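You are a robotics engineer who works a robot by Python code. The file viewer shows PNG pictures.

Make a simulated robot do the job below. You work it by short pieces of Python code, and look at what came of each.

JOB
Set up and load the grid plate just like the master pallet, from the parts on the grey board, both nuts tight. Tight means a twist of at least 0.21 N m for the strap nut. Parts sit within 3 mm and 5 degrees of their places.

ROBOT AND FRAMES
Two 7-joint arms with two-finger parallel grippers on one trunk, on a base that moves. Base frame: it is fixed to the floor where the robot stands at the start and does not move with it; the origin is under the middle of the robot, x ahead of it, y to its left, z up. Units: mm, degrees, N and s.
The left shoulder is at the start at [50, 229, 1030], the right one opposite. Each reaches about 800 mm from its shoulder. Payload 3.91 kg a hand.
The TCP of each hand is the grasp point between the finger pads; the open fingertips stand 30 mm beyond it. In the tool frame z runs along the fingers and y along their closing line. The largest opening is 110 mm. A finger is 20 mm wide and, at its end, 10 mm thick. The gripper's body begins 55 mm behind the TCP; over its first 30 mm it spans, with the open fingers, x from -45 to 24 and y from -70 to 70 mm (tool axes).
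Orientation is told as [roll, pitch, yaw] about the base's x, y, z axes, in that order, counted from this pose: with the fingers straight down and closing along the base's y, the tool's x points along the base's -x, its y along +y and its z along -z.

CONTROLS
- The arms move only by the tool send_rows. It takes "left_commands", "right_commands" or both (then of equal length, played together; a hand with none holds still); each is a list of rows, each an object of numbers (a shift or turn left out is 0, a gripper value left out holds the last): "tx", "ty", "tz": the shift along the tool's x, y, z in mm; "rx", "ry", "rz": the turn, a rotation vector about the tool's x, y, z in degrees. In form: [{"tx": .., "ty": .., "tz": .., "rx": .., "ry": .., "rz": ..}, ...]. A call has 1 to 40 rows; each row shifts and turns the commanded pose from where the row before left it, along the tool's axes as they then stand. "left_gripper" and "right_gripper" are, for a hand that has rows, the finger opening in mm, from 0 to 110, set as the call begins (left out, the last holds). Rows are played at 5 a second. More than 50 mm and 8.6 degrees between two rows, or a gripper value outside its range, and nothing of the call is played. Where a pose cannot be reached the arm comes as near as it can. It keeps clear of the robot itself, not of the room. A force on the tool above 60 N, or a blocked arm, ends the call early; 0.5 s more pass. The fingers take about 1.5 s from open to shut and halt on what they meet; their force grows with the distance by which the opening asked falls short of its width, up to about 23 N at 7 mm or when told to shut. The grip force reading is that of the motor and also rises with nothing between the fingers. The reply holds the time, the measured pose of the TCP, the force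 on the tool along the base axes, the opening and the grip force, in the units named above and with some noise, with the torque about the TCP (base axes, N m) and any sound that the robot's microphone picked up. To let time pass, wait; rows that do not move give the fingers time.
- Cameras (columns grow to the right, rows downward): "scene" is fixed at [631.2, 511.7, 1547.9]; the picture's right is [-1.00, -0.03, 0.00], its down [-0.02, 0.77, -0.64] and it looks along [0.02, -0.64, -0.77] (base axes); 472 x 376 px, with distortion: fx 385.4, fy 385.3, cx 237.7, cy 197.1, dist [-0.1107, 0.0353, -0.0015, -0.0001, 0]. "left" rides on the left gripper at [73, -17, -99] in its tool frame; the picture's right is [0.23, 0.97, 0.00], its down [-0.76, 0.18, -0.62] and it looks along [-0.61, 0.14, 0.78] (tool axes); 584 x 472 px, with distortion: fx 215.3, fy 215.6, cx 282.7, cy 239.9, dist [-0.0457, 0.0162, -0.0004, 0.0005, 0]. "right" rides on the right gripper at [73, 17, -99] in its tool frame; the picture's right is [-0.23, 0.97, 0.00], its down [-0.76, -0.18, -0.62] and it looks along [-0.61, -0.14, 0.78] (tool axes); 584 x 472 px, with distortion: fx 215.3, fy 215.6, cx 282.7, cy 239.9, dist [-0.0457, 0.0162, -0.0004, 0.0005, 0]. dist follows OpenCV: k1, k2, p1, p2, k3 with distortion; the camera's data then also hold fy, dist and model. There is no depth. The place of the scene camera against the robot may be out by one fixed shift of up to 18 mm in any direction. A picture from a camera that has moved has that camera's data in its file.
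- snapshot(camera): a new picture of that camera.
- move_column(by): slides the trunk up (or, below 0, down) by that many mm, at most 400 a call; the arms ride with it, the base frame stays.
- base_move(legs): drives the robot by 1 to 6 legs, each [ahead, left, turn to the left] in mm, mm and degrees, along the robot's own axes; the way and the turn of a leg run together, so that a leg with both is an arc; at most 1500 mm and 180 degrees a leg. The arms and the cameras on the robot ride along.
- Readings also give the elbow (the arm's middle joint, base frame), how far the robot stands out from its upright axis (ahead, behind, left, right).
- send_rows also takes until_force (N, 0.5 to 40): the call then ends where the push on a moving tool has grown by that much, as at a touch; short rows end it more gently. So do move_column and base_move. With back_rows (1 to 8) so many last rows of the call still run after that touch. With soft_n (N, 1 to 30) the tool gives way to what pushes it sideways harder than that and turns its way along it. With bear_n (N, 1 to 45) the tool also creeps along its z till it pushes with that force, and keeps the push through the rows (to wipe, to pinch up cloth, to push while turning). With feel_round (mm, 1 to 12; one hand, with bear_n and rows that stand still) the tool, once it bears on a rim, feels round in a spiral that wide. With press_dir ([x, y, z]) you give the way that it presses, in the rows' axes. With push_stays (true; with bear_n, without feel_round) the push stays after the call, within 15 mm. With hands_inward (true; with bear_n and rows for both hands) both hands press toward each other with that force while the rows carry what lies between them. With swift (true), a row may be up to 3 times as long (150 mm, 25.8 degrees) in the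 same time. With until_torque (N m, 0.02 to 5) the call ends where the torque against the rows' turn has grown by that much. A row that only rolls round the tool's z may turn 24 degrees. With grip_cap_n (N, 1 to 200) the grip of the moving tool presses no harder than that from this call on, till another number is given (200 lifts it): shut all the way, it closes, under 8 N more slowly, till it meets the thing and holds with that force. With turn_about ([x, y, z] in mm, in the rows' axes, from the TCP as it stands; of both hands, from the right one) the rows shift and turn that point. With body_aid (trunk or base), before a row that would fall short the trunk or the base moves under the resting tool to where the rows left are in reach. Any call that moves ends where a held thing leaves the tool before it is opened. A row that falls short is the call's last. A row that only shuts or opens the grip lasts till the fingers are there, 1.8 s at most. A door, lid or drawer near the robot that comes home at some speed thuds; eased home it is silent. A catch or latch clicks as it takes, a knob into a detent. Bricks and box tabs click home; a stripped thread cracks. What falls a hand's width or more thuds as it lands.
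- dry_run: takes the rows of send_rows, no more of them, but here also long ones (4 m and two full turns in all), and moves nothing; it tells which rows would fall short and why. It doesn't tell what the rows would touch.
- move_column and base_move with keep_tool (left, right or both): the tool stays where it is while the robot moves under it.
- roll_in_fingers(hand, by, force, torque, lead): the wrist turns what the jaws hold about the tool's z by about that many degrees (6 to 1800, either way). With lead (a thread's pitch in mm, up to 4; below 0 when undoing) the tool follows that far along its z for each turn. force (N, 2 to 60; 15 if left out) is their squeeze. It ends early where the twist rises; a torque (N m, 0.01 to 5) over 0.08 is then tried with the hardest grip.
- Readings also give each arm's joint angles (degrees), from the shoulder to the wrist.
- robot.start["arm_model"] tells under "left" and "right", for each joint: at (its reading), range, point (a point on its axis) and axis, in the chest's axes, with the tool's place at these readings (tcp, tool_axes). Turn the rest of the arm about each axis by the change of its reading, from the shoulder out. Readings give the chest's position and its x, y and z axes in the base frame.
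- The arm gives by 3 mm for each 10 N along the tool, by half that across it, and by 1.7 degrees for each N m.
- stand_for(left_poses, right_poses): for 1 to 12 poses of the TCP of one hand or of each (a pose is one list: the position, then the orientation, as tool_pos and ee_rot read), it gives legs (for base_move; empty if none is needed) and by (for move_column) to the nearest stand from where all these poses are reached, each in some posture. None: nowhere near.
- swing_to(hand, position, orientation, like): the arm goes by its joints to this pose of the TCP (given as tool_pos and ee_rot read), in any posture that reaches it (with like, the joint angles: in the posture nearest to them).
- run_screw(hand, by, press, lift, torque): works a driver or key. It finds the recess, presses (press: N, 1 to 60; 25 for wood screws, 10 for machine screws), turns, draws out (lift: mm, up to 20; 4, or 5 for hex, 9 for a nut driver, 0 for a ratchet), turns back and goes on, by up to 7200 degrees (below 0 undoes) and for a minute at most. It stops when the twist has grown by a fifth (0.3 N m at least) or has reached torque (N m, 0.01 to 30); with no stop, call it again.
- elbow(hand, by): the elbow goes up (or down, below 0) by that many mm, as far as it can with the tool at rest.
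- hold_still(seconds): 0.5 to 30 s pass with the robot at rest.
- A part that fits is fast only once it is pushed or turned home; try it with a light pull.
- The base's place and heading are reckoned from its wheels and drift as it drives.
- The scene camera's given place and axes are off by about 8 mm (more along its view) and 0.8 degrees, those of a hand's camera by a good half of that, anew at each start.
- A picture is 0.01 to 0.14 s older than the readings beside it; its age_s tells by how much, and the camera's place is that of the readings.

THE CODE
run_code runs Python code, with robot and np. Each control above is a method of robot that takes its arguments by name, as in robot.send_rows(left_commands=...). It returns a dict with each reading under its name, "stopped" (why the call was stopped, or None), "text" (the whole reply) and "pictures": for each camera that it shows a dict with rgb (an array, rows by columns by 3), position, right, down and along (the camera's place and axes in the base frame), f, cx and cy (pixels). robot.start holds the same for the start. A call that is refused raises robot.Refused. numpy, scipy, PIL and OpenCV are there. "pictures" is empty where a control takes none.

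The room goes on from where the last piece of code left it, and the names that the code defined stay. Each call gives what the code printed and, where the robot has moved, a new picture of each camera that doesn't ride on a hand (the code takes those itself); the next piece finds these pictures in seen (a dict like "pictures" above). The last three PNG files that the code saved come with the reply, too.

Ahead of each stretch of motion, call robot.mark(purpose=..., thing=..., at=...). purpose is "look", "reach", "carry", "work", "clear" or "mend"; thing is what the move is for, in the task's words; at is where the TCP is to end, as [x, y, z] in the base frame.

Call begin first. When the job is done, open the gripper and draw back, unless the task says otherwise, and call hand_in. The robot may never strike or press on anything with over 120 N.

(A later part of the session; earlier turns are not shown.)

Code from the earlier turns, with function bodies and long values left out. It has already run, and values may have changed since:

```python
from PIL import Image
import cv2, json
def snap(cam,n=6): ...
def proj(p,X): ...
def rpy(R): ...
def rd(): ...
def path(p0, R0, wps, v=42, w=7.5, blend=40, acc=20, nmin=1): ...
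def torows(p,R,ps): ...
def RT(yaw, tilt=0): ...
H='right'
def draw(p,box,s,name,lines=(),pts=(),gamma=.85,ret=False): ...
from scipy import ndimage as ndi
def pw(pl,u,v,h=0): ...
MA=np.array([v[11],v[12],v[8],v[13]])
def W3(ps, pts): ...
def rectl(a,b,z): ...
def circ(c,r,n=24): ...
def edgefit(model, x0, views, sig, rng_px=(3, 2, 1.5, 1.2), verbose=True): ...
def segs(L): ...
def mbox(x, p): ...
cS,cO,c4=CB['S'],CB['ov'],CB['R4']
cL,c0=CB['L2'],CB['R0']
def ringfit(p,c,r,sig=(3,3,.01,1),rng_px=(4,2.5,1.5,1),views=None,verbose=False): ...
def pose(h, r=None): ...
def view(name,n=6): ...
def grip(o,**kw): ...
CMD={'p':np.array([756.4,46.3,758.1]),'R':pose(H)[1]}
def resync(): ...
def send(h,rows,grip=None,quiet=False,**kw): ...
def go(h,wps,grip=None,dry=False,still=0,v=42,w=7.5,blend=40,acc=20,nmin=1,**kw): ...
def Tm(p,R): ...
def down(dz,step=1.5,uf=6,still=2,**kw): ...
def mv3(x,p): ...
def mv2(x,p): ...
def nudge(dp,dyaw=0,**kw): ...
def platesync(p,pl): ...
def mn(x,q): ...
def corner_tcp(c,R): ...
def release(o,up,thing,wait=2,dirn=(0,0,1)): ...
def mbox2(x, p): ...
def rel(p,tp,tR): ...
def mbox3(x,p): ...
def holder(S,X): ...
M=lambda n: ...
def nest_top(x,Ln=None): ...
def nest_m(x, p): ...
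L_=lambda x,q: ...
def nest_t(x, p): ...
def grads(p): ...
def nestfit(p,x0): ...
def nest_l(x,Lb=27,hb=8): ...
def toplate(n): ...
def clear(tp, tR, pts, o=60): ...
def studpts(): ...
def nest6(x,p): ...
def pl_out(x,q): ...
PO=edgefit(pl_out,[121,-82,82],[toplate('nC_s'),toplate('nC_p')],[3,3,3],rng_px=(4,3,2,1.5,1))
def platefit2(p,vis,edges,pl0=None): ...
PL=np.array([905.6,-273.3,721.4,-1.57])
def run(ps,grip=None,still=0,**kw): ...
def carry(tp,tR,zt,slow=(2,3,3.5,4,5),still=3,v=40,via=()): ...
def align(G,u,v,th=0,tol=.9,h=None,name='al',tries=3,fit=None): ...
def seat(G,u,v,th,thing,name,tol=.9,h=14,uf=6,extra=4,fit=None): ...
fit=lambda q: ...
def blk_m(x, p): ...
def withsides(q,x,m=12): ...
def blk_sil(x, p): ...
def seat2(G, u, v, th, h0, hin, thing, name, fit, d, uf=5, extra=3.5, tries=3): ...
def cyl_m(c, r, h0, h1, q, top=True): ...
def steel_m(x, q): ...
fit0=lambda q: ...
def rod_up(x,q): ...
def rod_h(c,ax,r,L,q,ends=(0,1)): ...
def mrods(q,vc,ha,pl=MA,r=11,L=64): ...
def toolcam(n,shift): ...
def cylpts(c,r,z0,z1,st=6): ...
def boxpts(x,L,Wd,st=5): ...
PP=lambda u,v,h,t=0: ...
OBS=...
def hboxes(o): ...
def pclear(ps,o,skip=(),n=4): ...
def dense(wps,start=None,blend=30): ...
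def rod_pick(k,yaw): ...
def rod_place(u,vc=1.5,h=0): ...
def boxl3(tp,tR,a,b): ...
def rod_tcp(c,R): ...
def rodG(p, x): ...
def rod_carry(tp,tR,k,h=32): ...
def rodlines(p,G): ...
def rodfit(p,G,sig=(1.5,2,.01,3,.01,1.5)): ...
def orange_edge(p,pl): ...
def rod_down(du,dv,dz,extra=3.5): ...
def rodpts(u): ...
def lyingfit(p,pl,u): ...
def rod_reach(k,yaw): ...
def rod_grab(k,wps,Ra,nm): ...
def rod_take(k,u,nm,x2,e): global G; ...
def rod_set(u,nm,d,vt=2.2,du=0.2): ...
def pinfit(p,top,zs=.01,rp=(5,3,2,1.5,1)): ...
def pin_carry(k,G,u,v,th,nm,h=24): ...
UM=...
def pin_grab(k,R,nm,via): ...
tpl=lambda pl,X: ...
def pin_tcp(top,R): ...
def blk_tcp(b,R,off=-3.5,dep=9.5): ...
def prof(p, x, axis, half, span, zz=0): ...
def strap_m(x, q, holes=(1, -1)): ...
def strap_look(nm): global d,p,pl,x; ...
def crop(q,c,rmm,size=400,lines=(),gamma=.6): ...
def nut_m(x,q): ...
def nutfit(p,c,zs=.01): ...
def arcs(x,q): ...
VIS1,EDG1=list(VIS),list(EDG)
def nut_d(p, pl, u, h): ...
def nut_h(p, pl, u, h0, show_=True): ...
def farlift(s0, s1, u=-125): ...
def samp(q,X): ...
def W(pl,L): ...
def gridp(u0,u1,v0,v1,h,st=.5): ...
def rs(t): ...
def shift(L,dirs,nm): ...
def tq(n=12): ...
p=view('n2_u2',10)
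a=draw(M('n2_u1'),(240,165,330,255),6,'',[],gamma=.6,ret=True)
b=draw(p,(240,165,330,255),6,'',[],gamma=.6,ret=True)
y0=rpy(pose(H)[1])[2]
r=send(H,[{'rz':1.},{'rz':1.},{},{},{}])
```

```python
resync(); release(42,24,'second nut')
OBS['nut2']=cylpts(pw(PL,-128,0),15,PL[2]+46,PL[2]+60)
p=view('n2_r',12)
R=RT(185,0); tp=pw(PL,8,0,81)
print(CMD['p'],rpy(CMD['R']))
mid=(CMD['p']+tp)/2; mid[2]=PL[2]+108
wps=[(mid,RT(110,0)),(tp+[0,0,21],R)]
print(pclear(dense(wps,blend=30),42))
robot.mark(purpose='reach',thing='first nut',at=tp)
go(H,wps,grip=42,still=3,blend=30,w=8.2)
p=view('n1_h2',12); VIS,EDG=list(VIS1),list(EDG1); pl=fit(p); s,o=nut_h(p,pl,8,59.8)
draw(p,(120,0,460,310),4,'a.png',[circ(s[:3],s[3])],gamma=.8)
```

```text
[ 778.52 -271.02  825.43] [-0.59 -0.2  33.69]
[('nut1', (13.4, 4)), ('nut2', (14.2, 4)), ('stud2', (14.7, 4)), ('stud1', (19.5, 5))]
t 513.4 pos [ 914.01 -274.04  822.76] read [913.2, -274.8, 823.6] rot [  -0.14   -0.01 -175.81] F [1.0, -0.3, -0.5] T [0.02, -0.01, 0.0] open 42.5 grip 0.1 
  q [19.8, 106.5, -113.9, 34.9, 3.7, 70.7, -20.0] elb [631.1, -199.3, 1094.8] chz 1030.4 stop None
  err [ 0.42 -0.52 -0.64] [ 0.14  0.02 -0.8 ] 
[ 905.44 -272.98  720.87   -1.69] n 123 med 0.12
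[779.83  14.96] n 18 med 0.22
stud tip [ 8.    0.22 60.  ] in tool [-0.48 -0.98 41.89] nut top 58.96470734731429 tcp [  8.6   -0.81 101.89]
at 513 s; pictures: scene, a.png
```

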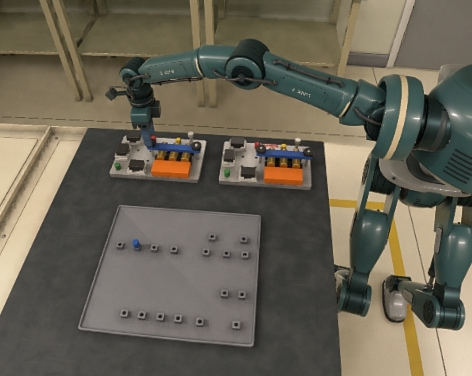

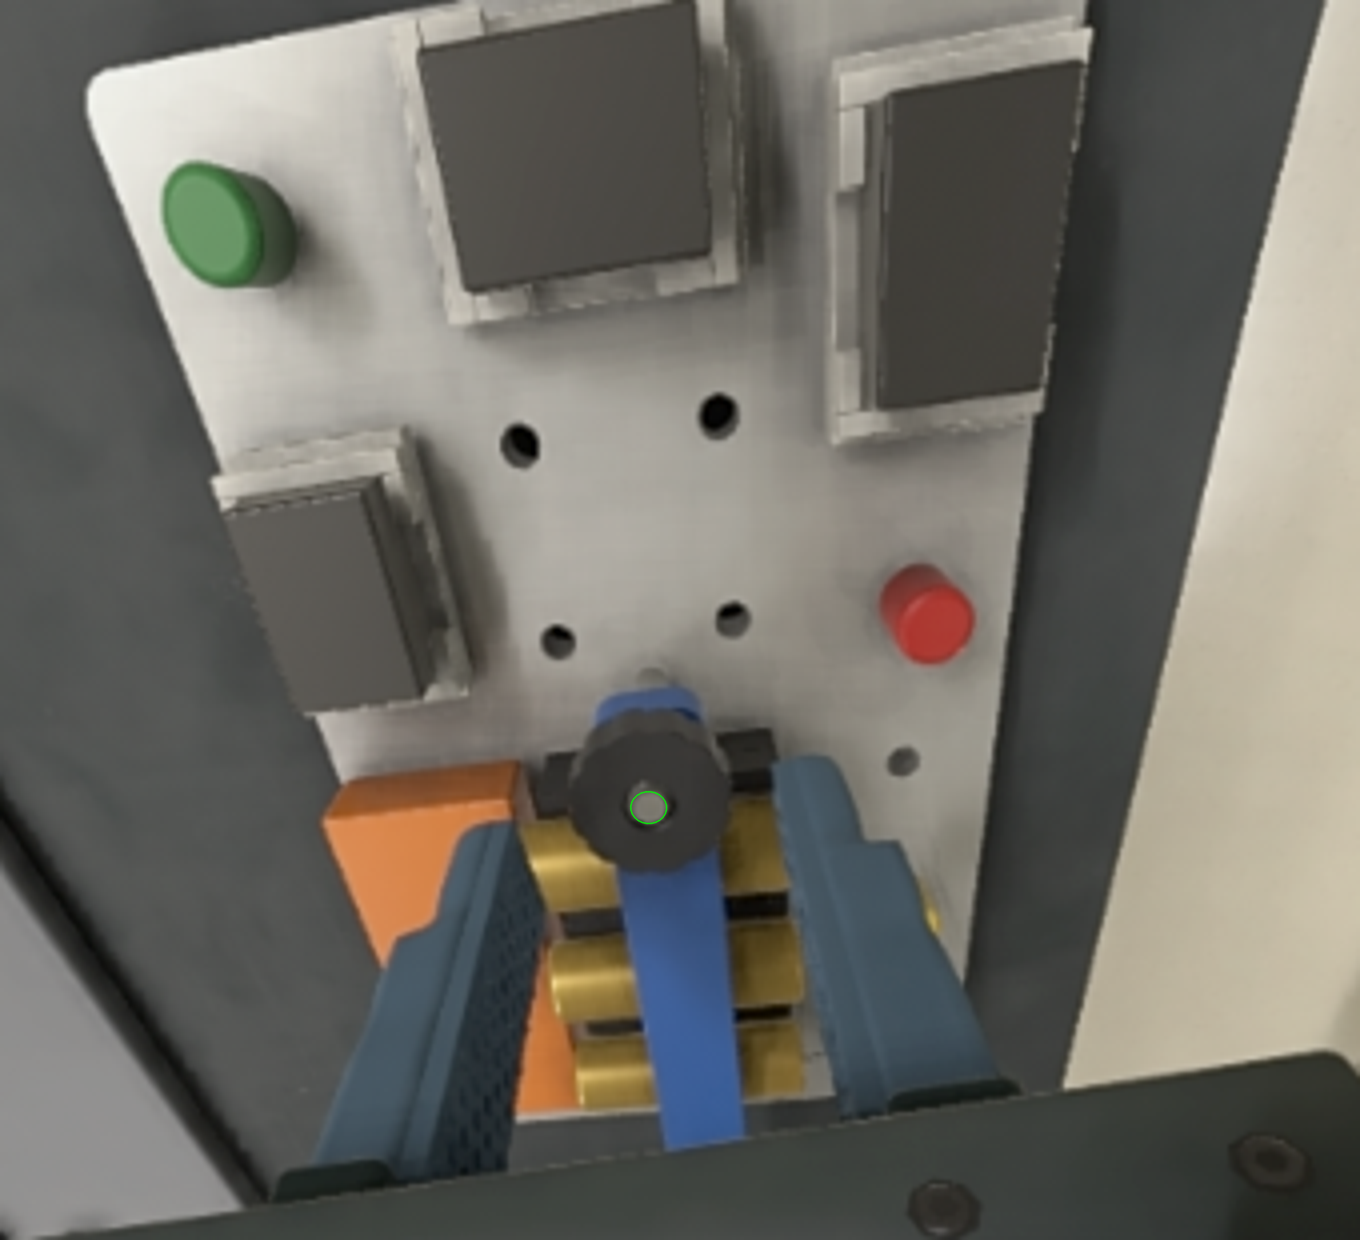

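```python
go(H,[rel(p,s[:3]+[.2,0,21],RT(rpy(p['R'])[2],0))],grip=37,still=3,quiet=True)
p=view('n1_g4',10); pl=fit(p); s,o=nut_h(p,pl,8,59.6); e=p['R'].T@(s[:3]-p['tcp'])
assert np.abs(e[:2]).max()<3 and 19<e[2]<23.5
robot.mark(purpose='work',thing='first nut',at=CMD['p'])
if np.hypot(e[0]+.3,e[1]+.3)>.9: send(H,[{'tx':float(e[0]+.3)*.85,'ty':float(e[1]+.3)*.8},{},{}],grip=33,quiet=True)
r=grip(0); y0=rpy(pose(H)[1])[2]
rows=[{'rz':15.,'tz':.052}]*12; print(robot.dry_run(right_commands=rows)['text'])
r=send(H,rows,until_torque=.3)
print('turned',(y0-rpy(pose(H)[1])[2])%360)
p=view('n1_u1',10)
a=draw(M('n1_g4'),(240,165,330,255),6,'',[],gamma=.6,ret=True); b=draw(p,(240,165,330,255),6,'',[],gamma=.6,ret=True)
Image.fromarray(np.hstack([a,b])).save('a.png')
```

```text
shift [ -0.37   1.04 -20.89] turn [-0.14 -0.02  0.  ]
[ 904.78 -272.78  722.47   -1.58] n 132 med 0.12
[783.02  14.24] n 21 med 0.13
stud tip [ 8.38  0.17 60.  ] in tool [ 0.99 -0.11 20.99] nut top 60.54369636897957 tcp [ 7.38  0.05 80.99]
t 515.8 pos [ 913.43 -273.75  802.54] read [911.9, -273.0, 802.9] rot [   0.18    0.09 -175.83] F [-0.5, 0.6, -0.8] T [0.07, 0.04, 0.01] open 29.0 grip 22.4 
  q [21.1, 104.1, -116.3, 34.3, 4.7, 68.9, -20.1] elb [637.1, -197.1, 1082.9] chz 1030.4 stop None
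  err [-0.9  -1.21  0.03] [-0.03 -0.08 -0.83] 
every row is in reach
t 518.9 pos [ 914.13 -272.52  801.33] read [914.7, -273.8, 802.0] rot [-0.37 -0.09  8.21] F [1.4, 0.0, 0.0] T [-0.06, -0.02, -0.09] open 28.9 grip 23.2 
  q [-2.3, 101.6, -112.3, 34.2, 25.4, 70.2, 150.0] elb [644.7, -174.3, 1073.9] chz 1030.4 stop stopped in row 12 (right hand): the torque grew by the amount asked; the commanded pose is now the measured one
  NOTE ['stopped in row 12 (right hand): the torque grew by the amount asked; the commanded pose is now the measured one']
  err [0. 0. 0.] [0. 0. 0.] resynced
turned 175.96417485878334
at 519 s; pictures: scene, a.png
```

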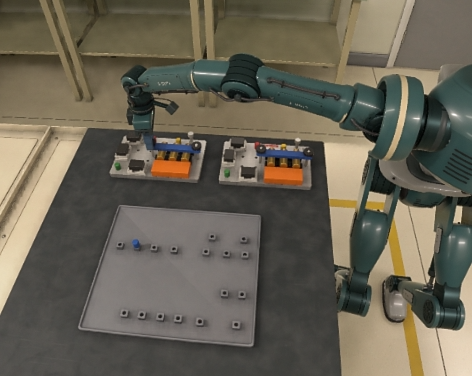

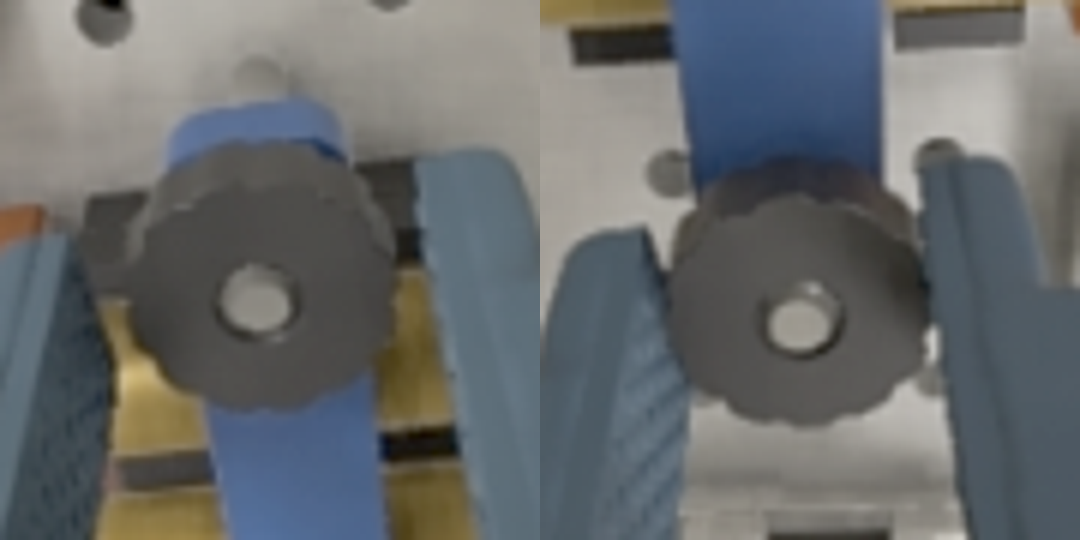

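```python
y0=rpy(pose(H)[1])[2]
r=send(H,[{'rz':1.},{'rz':1.},{},{},{}])
print('turned',y0-rpy(pose(H)[1])[2]); print(r['text'][r['text'].index('right_tool'):][:420])
p=view('n1_u2',14)
s=ringfit(p,pw(PL,8,0,60),3,[3,3,.01,.3],rng_px=(4,3,2,1.5,1)); print('stud tip in tool',p['R'].T@(s[:3]-p['tcp']))
o=edgefit(lambda x,q: arcs([s[0],s[1],x[0],x[1]],q),[s[2]-1,14.8],[p],[3,.3],rng_px=(2.5,1.5,1)); print('nut top over tip',o[0]-s[2])
draw(p,(120,0,460,310),4,'a.png',[],gamma=.8)
```

```text
t 519.9 pos [ 914.83 -273.46  800.6 ] read [914.6, -273.8, 802.0] rot [-0.49 -0.2   6.79] F [3.3, -0.7, 0.0] T [0.05, -0.03, 0.06] open 28.9 grip 23.0 
  q [-2.7, 101.9, -111.8, 34.7, 25.3, 69.9, 151.5] elb [641.5, -171.9, 1073.4] chz 1030.4 stop None
  err [ 0.71 -0.94 -0.73] [-0.11 -0.1   0.58] 
turned 1.4200576774946265
right_tool_pos: [914.6, -273.8, 802.0]
right_ee_rot: [-0.4, -0.1, 6.7]
right_force: [3.3, -0.7, 0.0]
right_mean force: [3.49, -0.65, -0.02]
right_wrist_torque: [0.05, -0.03, 0.06]
right_opening: 28.9
right_finger_force: 23.0
right_joint angles: [-2.7, 101.9, -111.8, 34.7, 25.3, 69.9, 151.5]
right_elbow: [641.5, -171.9, 1073.4]
right joints allow a turn about the tool's z of: [20.0, -340.0]
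trunk travel left (down, up
stud tip in tool [-0.71 -0.17 19.21]
[780.4   14.48] n 24 med 0.13
nut top over tip -0.9962774600414832
at 520 s; pictures: scene, a.png
```

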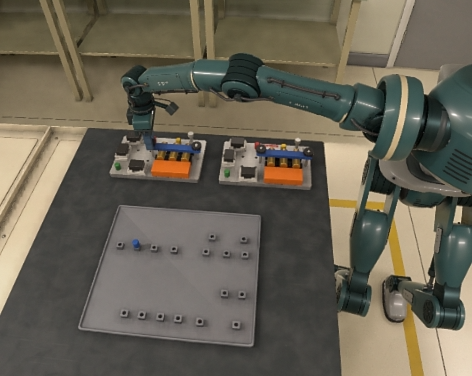

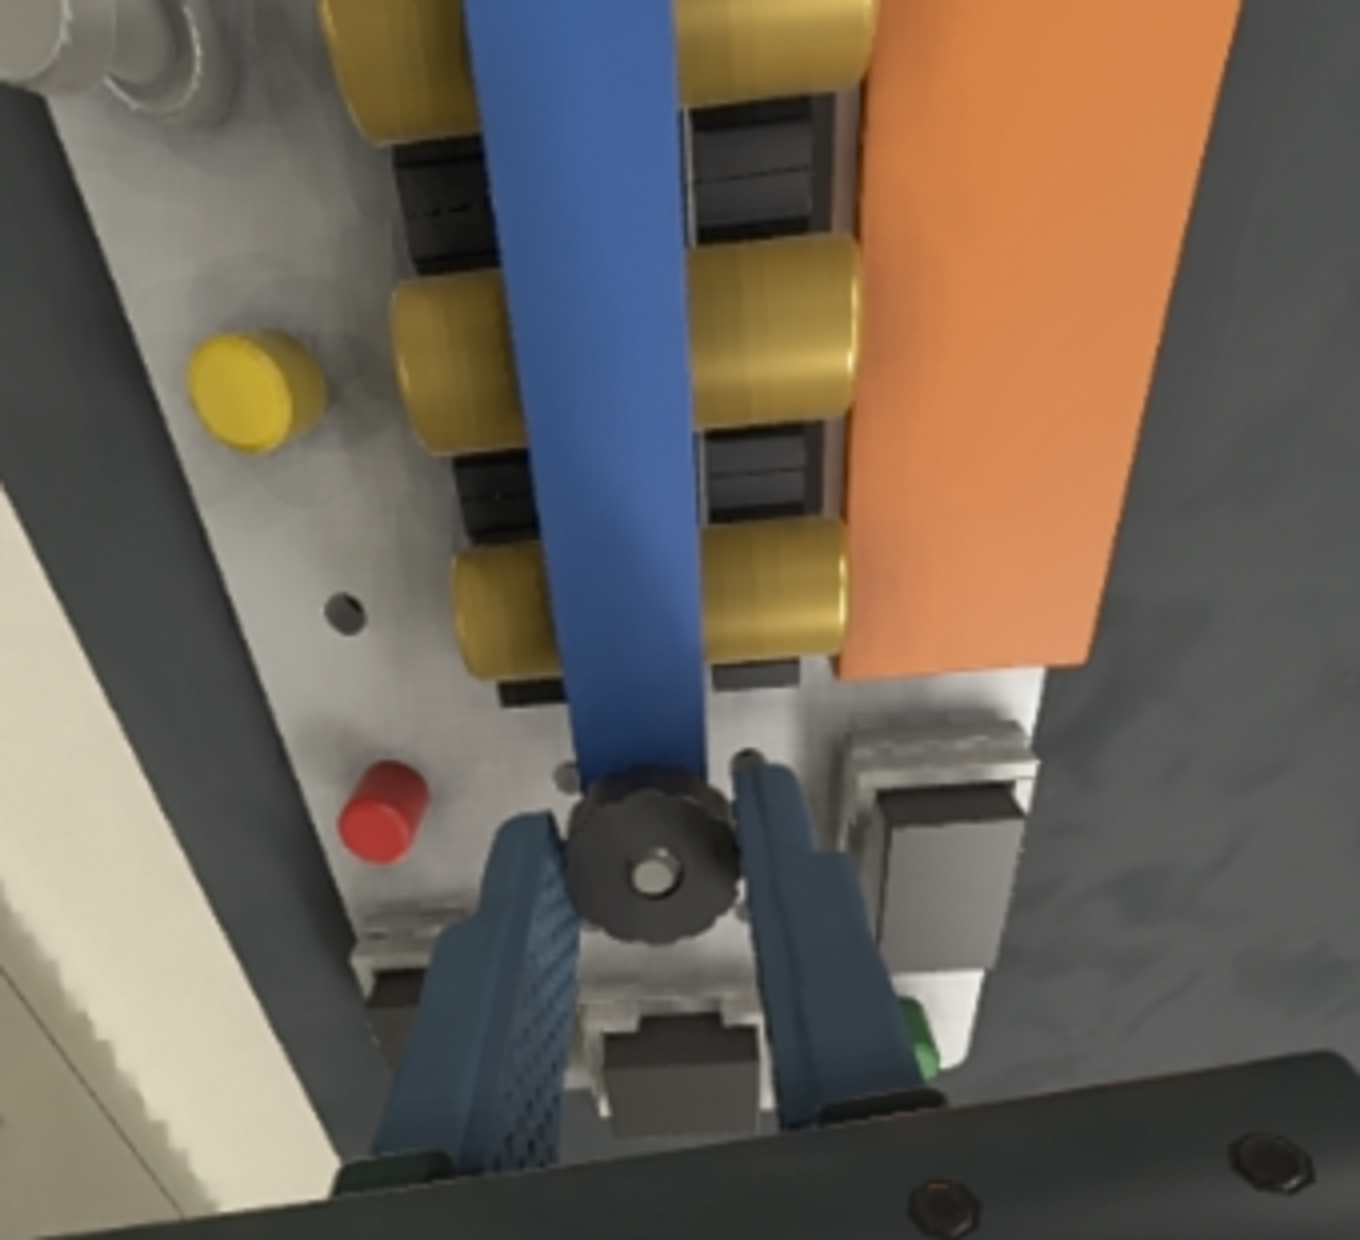

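```python
y0=rpy(pose(H)[1])[2]
r=send(H,[{'rz':1.},{'rz':1.},{},{},{}])
print('turned',y0-rpy(pose(H)[1])[2],r['right_wrist_torque'])
if r['right_wrist_torque'][2]<.2:
    r=send(H,[{'rz':2.}]*6,until_torque=.3)
    print('turned',y0-rpy(pose(H)[1])[2],r['right_wrist_torque'],r['stopped'])
p=view('n1_u3',10)
a=draw(M('n1_u2'),(240,165,330,255),6,'',[],gamma=.6,ret=True); b=draw(p,(240,165,330,255),6,'',[],gamma=.6,ret=True)
Image.fromarray(np.hstack([a,b])).save('a.png')
```

```text
t 521.0 pos [ 913.28 -273.57  802.01] read [914.8, -273.8, 802.0] rot [-0.31  0.15  4.88] F [-0.3, 0.3, -0.3] T [0.0, -0.01, 0.12] open 28.9 grip 22.6 
  q [-2.7, 101.2, -112.6, 33.3, 25.9, 71.0, 153.5] elb [643.1, -173.7, 1072.1] chz 1030.4 stop None
  err [-0.85 -1.06  0.68] [0.03 0.27 0.68] 
turned 1.9010486221820768 [0.0, -0.01, 0.12]
t 522.9 pos [ 913.19 -273.24  800.96] read [914.3, -273.9, 802.0] rot [-0.2   0.   -7.11] F [0.3, -0.3, 0.8] T [-0.02, 0.0, 0.19] open 29.0 grip 22.7 
  q [-4.1, 101.4, -111.9, 34.1, 26.9, 70.6, 164.8] elb [641.8, -168.5, 1073.0] chz 1030.4 stop None
  err [-0.94 -0.72 -0.37] [0.16 0.17 0.68] 
turned 13.896193755085648 [-0.02, 0.0, 0.19] None
at 523 s; pictures: scene, a.png
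```

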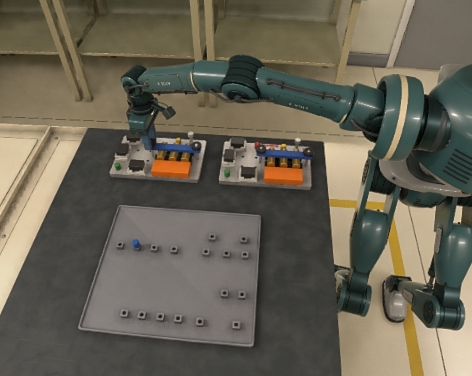

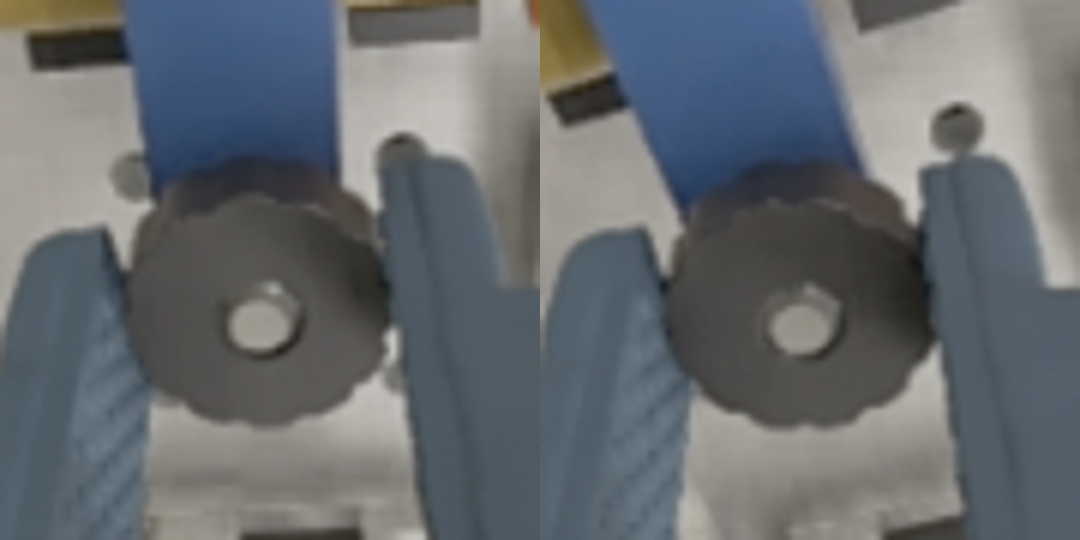

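```python
def flutes(nm,u):
    q=M(nm); s=ringfit(q,pw(PL,u,0,60),3,[3,3,.01,.3],rng_px=(4,3,2,1.5,1),verbose=False)
    o=edgefit(lambda x,q_: arcs([s[0],s[1],x[0],x[1]],q_),[s[2]-1,14.6],[q],[1,.3],rng_px=(2.5,1.5,1),verbose=False)
    yaw=rpy(q['R'])[2]; an=np.arange(-180,180,.5); rr=np.arange(17,12,-.1)
    A,Rr=np.meshgrid(np.radians(an),rr); X=np.stack([s[0]+Rr*np.cos(A),s[1]+Rr*np.sin(A),0*A+o[0]],-1); uv=proj(q,X).astype(np.float32)
    im=cv2.remap((255*(q['rgb']/255.)**.6).astype(np.uint8),uv[...,0],uv[...,1],cv2.INTER_CUBIC); im=cv2.resize(im,(1440,130),interpolation=cv2.INTER_CUBIC)
    im=np.clip((im.astype(float)-50)*2,0,255).astype(np.uint8)
    for a in range(-180,180,30): cv2.line(im,((a+180)*4,120),((a+180)*4,130),(0,255,0),1)
    cv2.putText(im,'%s yaw %.1f open %s'%(nm,yaw,''),(5,112),0,.5,(0,255,255),1)
    return im
Image.fromarray(np.vstack([flutes(k,8) for k in('n1_g4','n1_u1','n1_u2','n1_u3')]+[flutes(k,-128) for k in('n2_u0','n2_u1','n2_u2','n2_r')])).save('a.png')
```

```text
at 523 s; pictures: a.png
```

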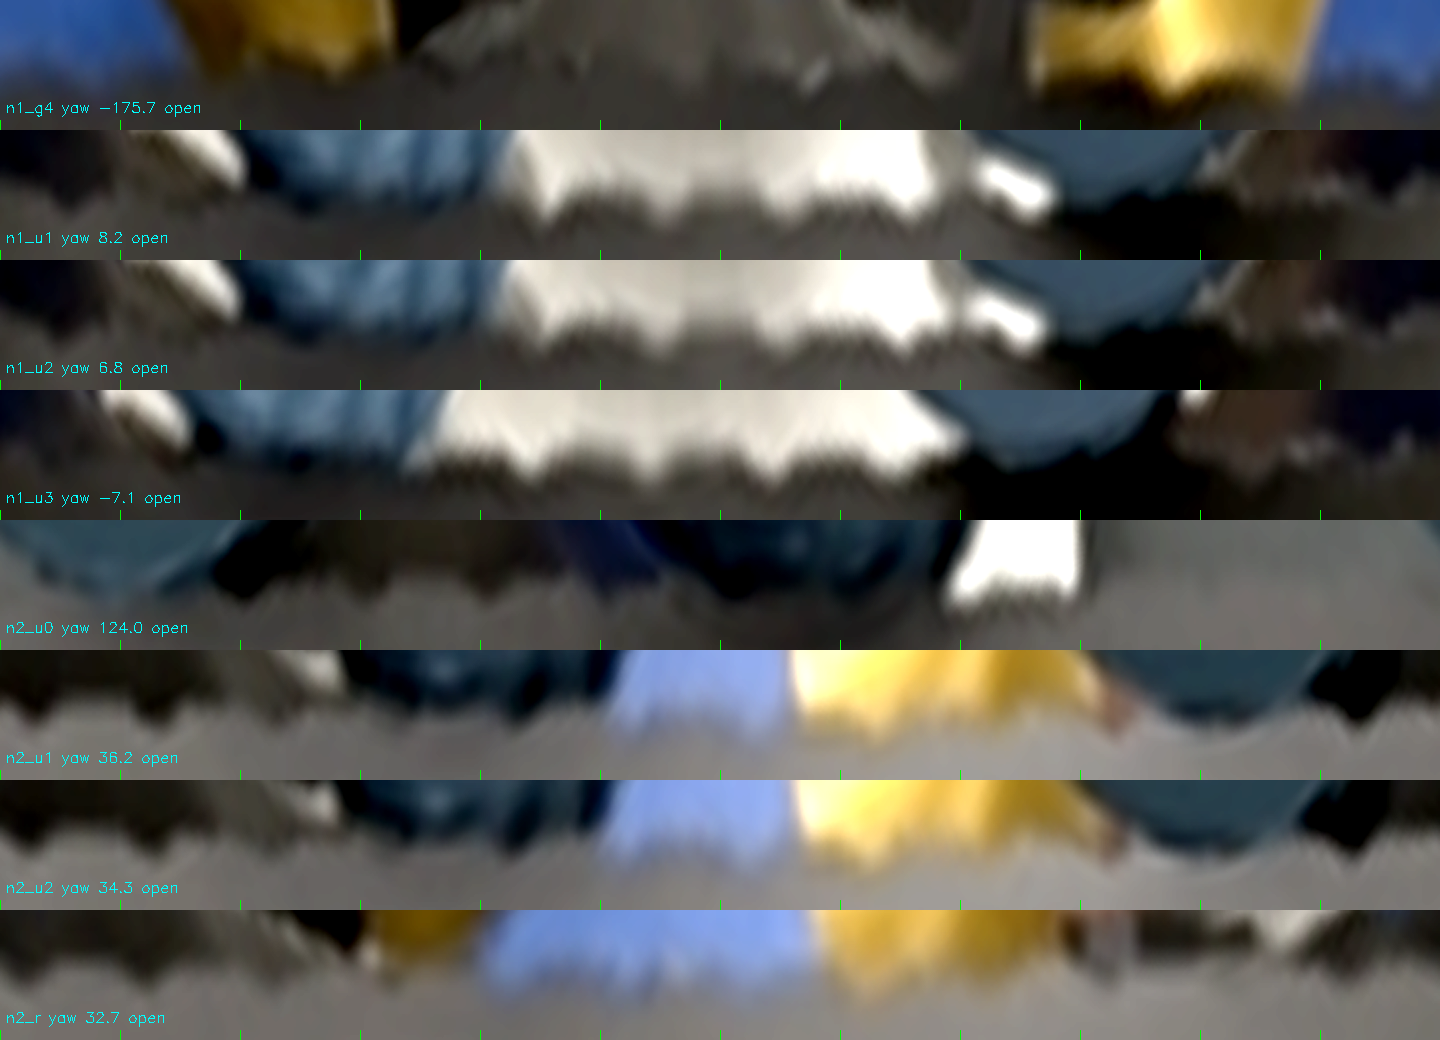

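```python
robot.mark(purpose='work',thing='first nut',at=CMD['p'])
yn=rpy(pose(H)[1])[2]; back=43-yn
send(H,[{},{}]+[{'rz':-back/3}]*3+[{}],grip=37,quiet=True)
r=grip(0)
y0=rpy(pose(H)[1])[2]; p=view('n1_v0',10)
for i in range(3):
    r=send(H,[{'rz':1.25},{'rz':1.25},{},{}],quiet=True)
    print('turned',round(y0-rpy(pose(H)[1])[2],1),'T',r['right_wrist_torque'],'F',r['right_force'],'open',r['right_opening'])
    if r['right_wrist_torque'][2]>.32: break
p=view('n1_v1',10)
Image.fromarray(np.vstack([flutes(k,8) for k in('n1_u3','n1_v0','n1_v1')])).save('a.png')
```

```text
t 525.3 pos [ 912.79 -273.76  801.35] read [914.3, -274.1, 801.9] rot [-0.17 -0.23 42.68] F [-0.8, 0.0, -0.5] T [0.0, 0.01, 0.01] open 28.4 grip 22.8 
  q [2.3, 102.1, -113.7, 34.5, 22.4, 69.6, 116.1] elb [638.7, -175.4, 1073.9] chz 1030.4 stop None
  err [-1.34 -1.24  0.02] [ 0.38 -0.14  0.37] 
turned 1.7 T [0.02, 0.0, 0.44] F [-1.4, 1.1, 0.4] open 28.4
at 526 s; pictures: scene, a.png
```

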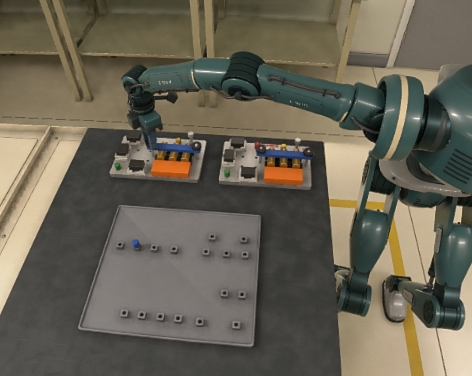

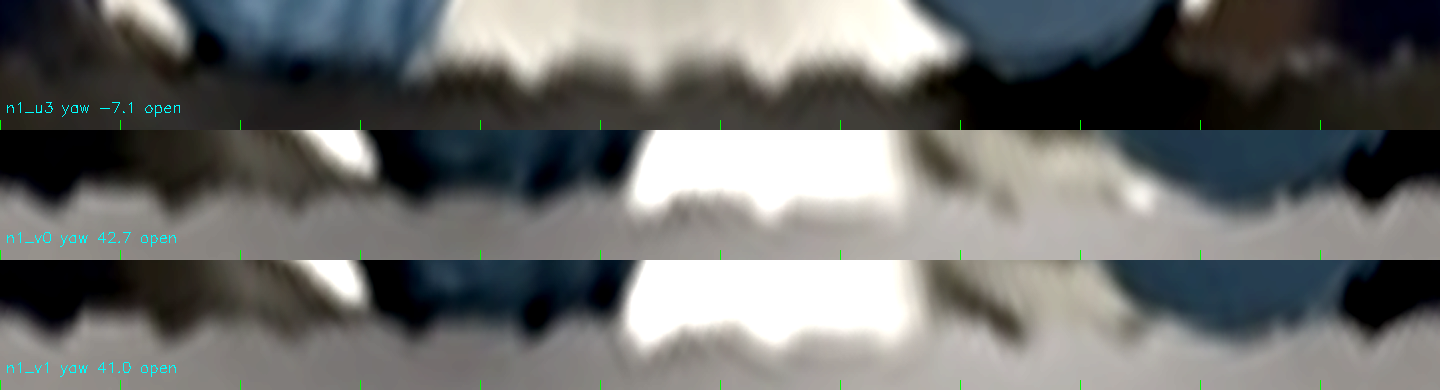

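```python
resync(); p0_,R0_=CMD['p'].copy(),CMD['R'].copy()
R=RT(100,0); e=np.array([862,-240,915.])
robot.mark(purpose='clear',thing='first nut',at=e)
ps_=path(p0_,R0_,[(p0_+[0,0,45],R0_),(e,R)],v=36,acc=14,blend=18)
print(pclear(ps_,46))
rows=[{}]*2+torows(p0_,R0_,ps_)+[{}]*2; t=robot.dry_run(right_commands=rows)['text']; print(t); assert 'every row' in t
send(H,rows,grip=56)
p=view('fin',20)
draw(p,(60,0,520,300),3,'a.png',[],gamma=.8)
sc5=dict(cS,rgb=snap('scene',30)['rgb']); draw(sc5,(100,110,320,195),6,'b.png',[],gamma=.8)
```

```text
[('nut1', (8.5, 4)), ('strap', (16.6, 4)), ('stud1', (19.0, 4)), ('rod3', (26.7, 4))]
every row is in reach
t 530.0 pos [ 862.88 -238.13  916.2 ] read [863.0, -239.3, 915.1] rot [ 0.41  0.3  99.37] F [-0.2, 0.2, -0.2] T [0.01, -0.01, 0.01] open 56.4 grip 0.1 
  q [2.0, 128.5, -97.6, 62.4, 3.8, 66.4, 66.4] elb [589.8, -169.9, 1209.2] chz 1030.4 stop None
  err [0.88 1.87 1.2 ] [-0.36  0.35 -0.64]
at 530 s; pictures: scene, a.png, b.png
```

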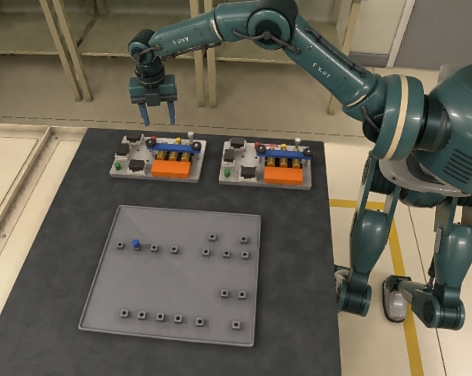

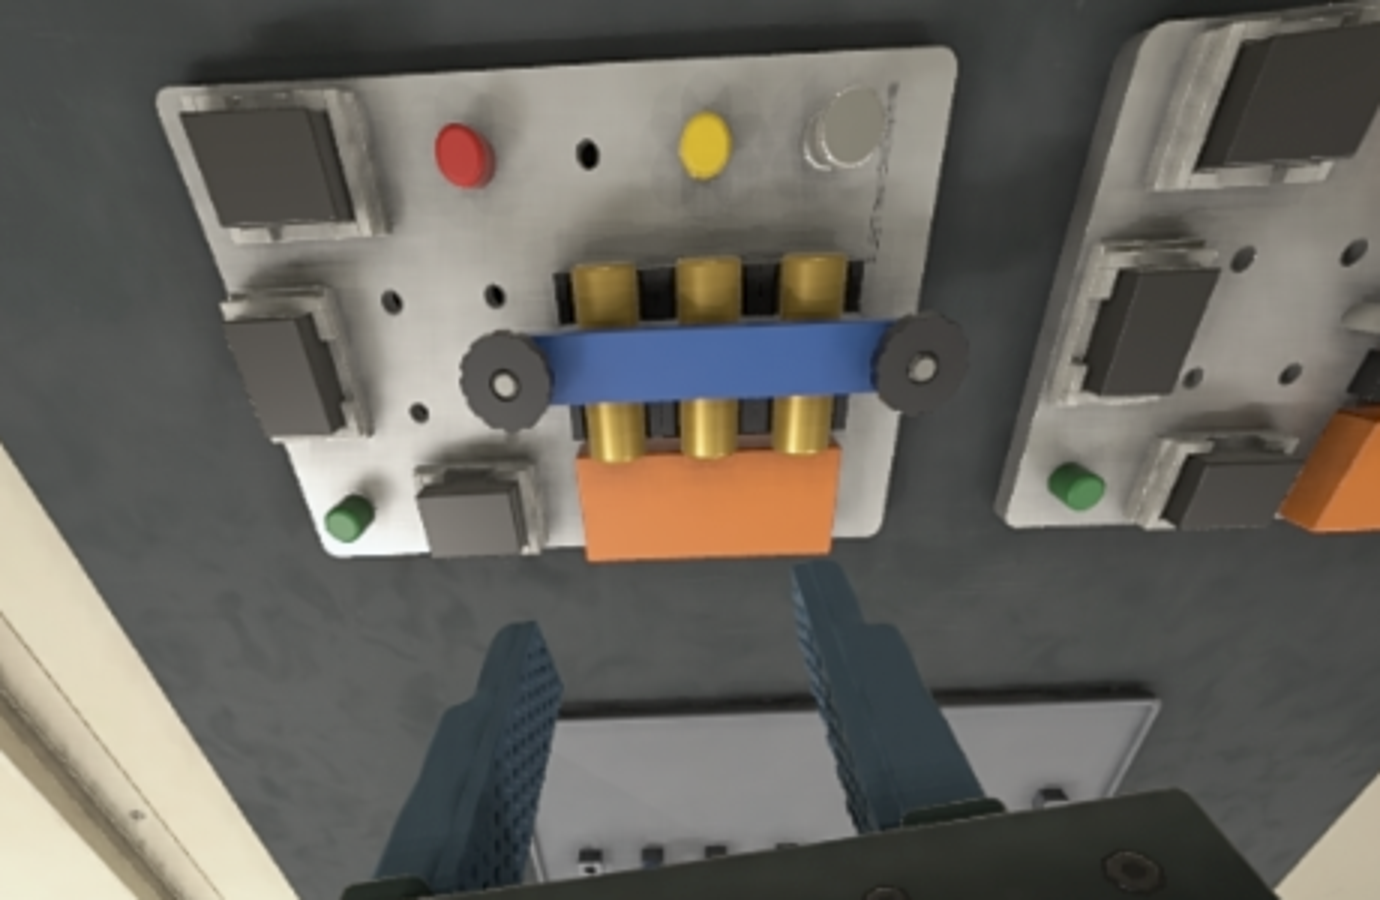

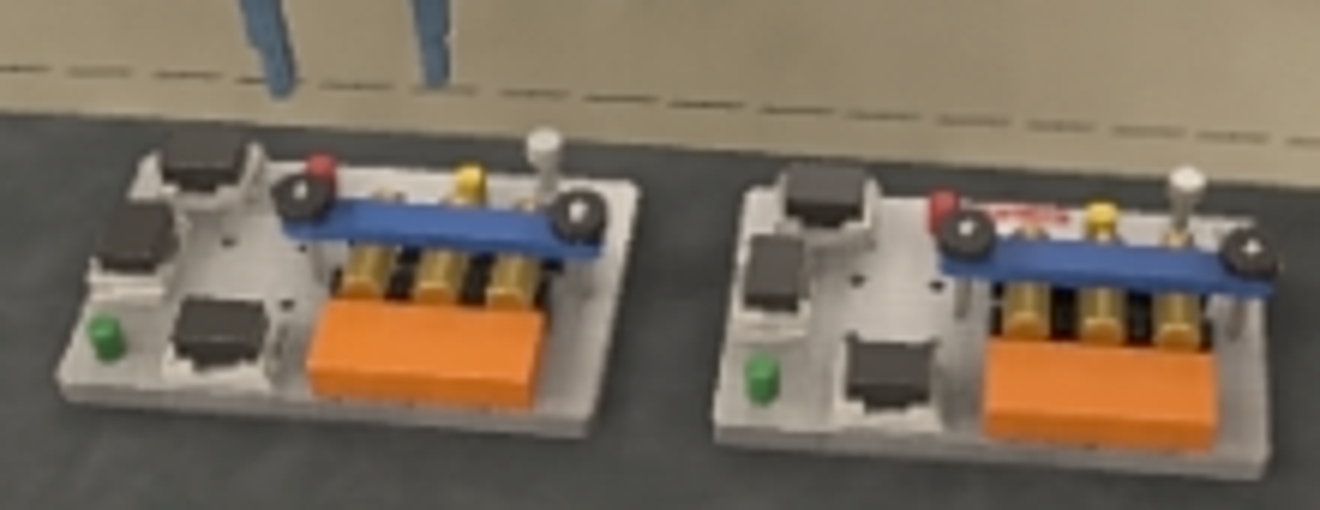

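```python
VIS=[(60,20),(60,-20),(20,-20),(-20,-60)]; EDG=[((a,PO[1]),(a+20,PO[1])) for a in range(-130,100,20)]+[((UM,-74),(UM,-30)),((UM,30),(UM,74)),((PO[0],45),(PO[0],74)),((PO[0],-74),(PO[0],-40)),((80,PO[2]),(112,PO[2]))]
pl=fit(p)
def top(q,pl,h,s=4,marks=True):
    us=np.arange(-155,135,1/s); vs=np.arange(92,-92,-1/s); U,Vv=np.meshgrid(us,vs)
    uv=proj(q,W3(pl,np.c_[U.ravel(),Vv.ravel(),0*U.ravel()+h])).reshape(*U.shape,2).astype(np.float32)
    im=cv2.remap((255*(q['rgb']/255.)**.8).astype(np.uint8),uv[...,0],uv[...,1],cv2.INTER_CUBIC)
    return im
def mark(im,L,s=4,col=(0,255,0)):
    L=np.array(L,float); cv2.polylines(im,[np.round(np.c_[(L[:,0]+155)*s,(92-L[:,1])*s]*16).astype(np.int32)],False,col,1,cv2.LINE_AA,4)
outs=[]
for q,pq in ((p,pl),(cL,MA)):
    im=top(q,pq,27)
    for c,a,b in (((80,-60),20,14),((100,0),14,20),((40,60),20,14)): mark(im,np.array(rectl(a,b,0))[:,:2]+c)
    for u in (-24,-60,-96): mark(im,np.array(rectl(12,35,0))[:,:2]+(u,2))
    outs.append(im)
Image.fromarray(np.vstack(outs)).save('a.png')
for nm,(u,v) in dict(red=(20,-60),yellow=(-60,-60),green=(100,60)).items():
    c=ringfit(p,pw(pl,u,v,20),7.4,[2,2,.01,.5],rng_px=(2,1.5,1)); print(nm,tpl(pl,c))
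for nm,(u,v,th) in dict(A=(80,-60,0),B=(100,0,90),C=(40,60,0)).items():
    c=edgefit(mbox,[*pw(pl,u,v,28),pl[3]+th,39.4,27.4],[p],[3,3,.01,2,.5,.5],rng_px=(2,1.5,1),verbose=False); print(nm,tpl(pl,c),round(c[3]-pl[3]-th,1))
for u in (8,-128):
    s=ringfit(p,pw(pl,u,0,60),3,[1.5,1.5,.01,.3],rng_px=(2,1.5,1)); o=edgefit(lambda x,q: segs(circ([s[0],s[1],x[0]],x[1],28)),[s[2]-1,14.6],[p],[3,.3],rng_px=(2,1.5,1),verbose=False); print('nut',u,tpl(pl,s),'top over tip',o[0]-s[2])
```

```text
[ 906.15 -271.92  722.99   -1.63] n 211 med 0.12
red [ 19.07 -60.28  20.  ]
yellow [-59.28 -59.18  20.  ]
green [99.75 60.39 20.  ]
A [ 80.53 -59.08  28.  ] 0.1
B [99.14 -0.13 28.  ] -0.0
C [40.89 59.18 28.  ] 0.1
nut 8 [ 7.85  0.02 60.  ] top over tip -1.1419156030698332
nut -128 [-128.07    0.08   60.  ] top over tip -1.4781589046255021
at 530 s; pictures: a.png
```

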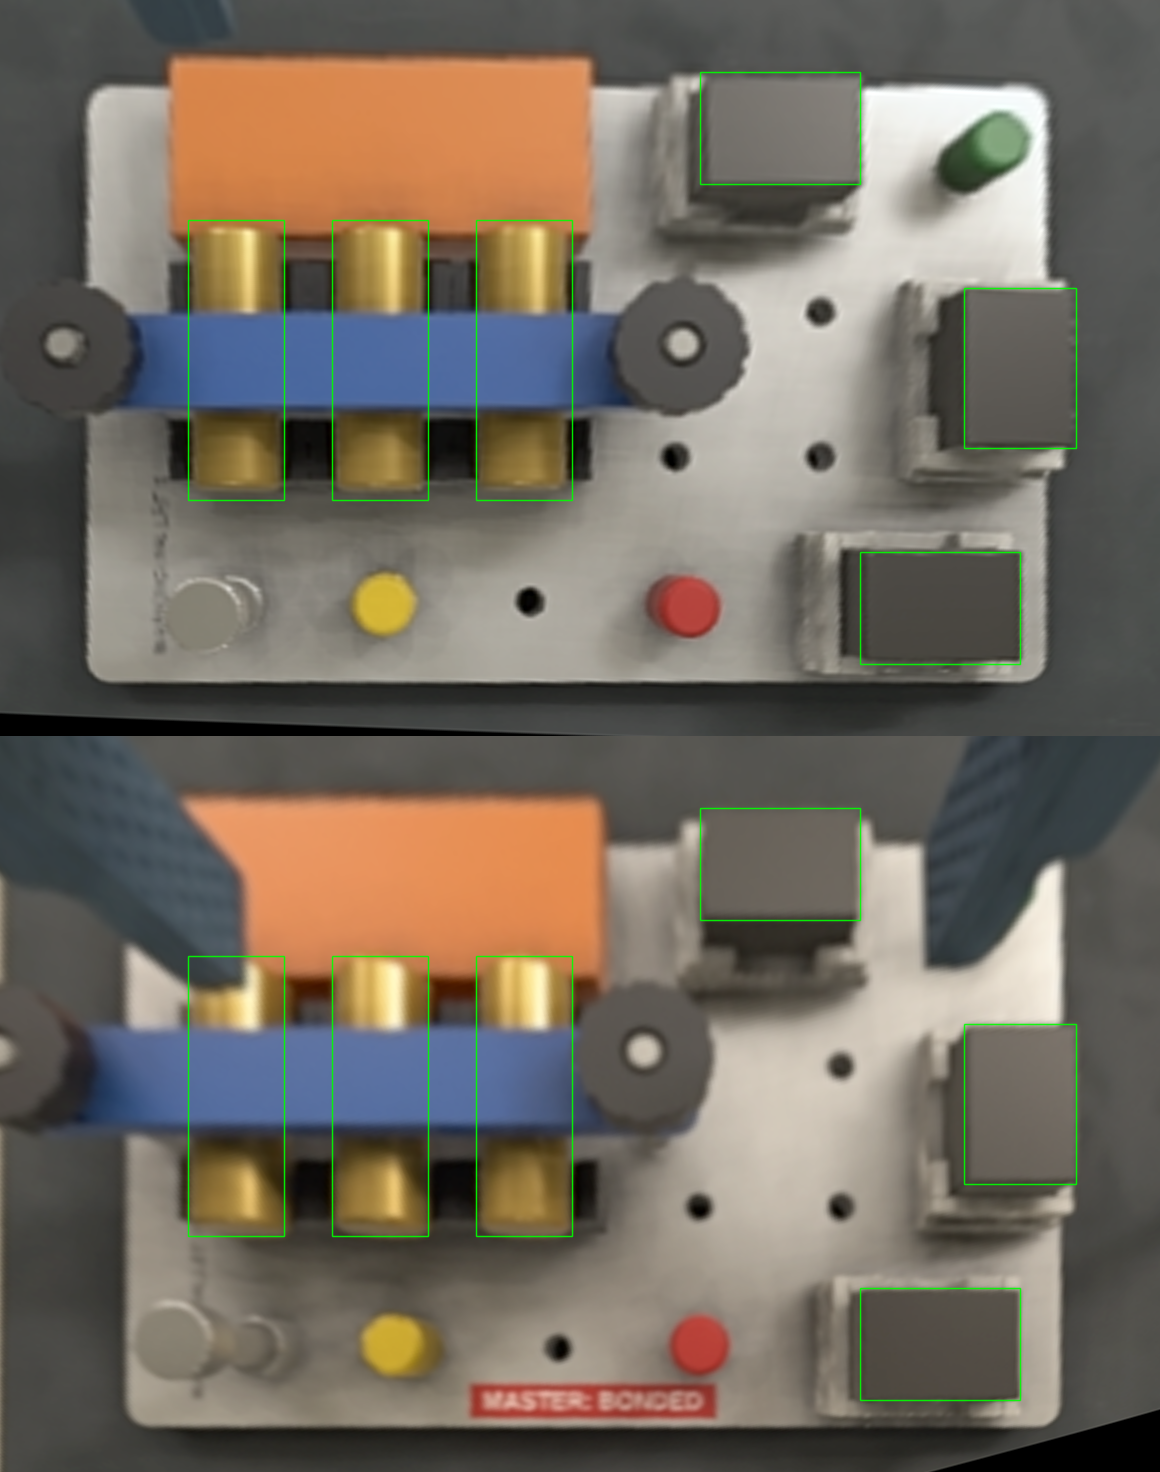

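```python
def phase(nm,u,half=70):
    q=M(nm); s=ringfit(q,pw(PL,u,0,60),3,[3,3,.01,.3],rng_px=(4,3,2,1.5,1),verbose=False)
    o=edgefit(lambda x,q_: arcs([s[0],s[1],x[0],x[1]],q_),[s[2]-1.3,14.6],[q],[1,.3],rng_px=(2.5,1.5,1),verbose=False)
    an=np.arange(0,360,1.); X=lambda r:np.c_[s[0]+r*np.cos(np.radians(an)),s[1]+r*np.sin(np.radians(an)),0*an+o[0]]
    I=lambda r:samp(q,X(r)); inn,out,mid=I(12),I(16.5),I(14.5); dI=out-inn
    f=((mid-inn)*dI).sum(1)/((dI**2).sum(1)+.05); f-=ndi.uniform_filter1d(f,30,mode='wrap'); w=np.minimum(1,(dI**2).sum(1))
    z=(w*f*np.exp(1j*np.radians(12*an))).sum()/w.sum(); return round(np.degrees(np.angle(z))/12%30,1),round(abs(z),3),round(o[0]-s[2],2)
for nm in ('n2_u2','n2_r','fin'): print('nut 2',nm,phase(nm,-128))
for nm in ('n1_v1','fin'): print('nut 1',nm,phase(nm,8))
r=rd(); print(r['right_opening'],r['right_force'],r['stops so far'])
```

```text
nut 2 n2_u2 (np.float64(7.2), np.float64(0.074), np.float64(-1.96))
nut 2 n2_r (np.float64(6.8), np.float64(0.085), np.float64(-2.12))
nut 2 fin (np.float64(6.3), np.float64(0.05), np.float64(-1.53))
nut 1 n1_v1 (np.float64(12.3), np.float64(0.122), np.float64(-0.87))
nut 1 fin (np.float64(12.9), np.float64(0.072), np.float64(-2.04))
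56.4 [-0.2, 0.2, -0.2] 1
at 530 s; pictures: none, as the robot has not moved
```

Request:
hand_in()

```text
Handed in.
```

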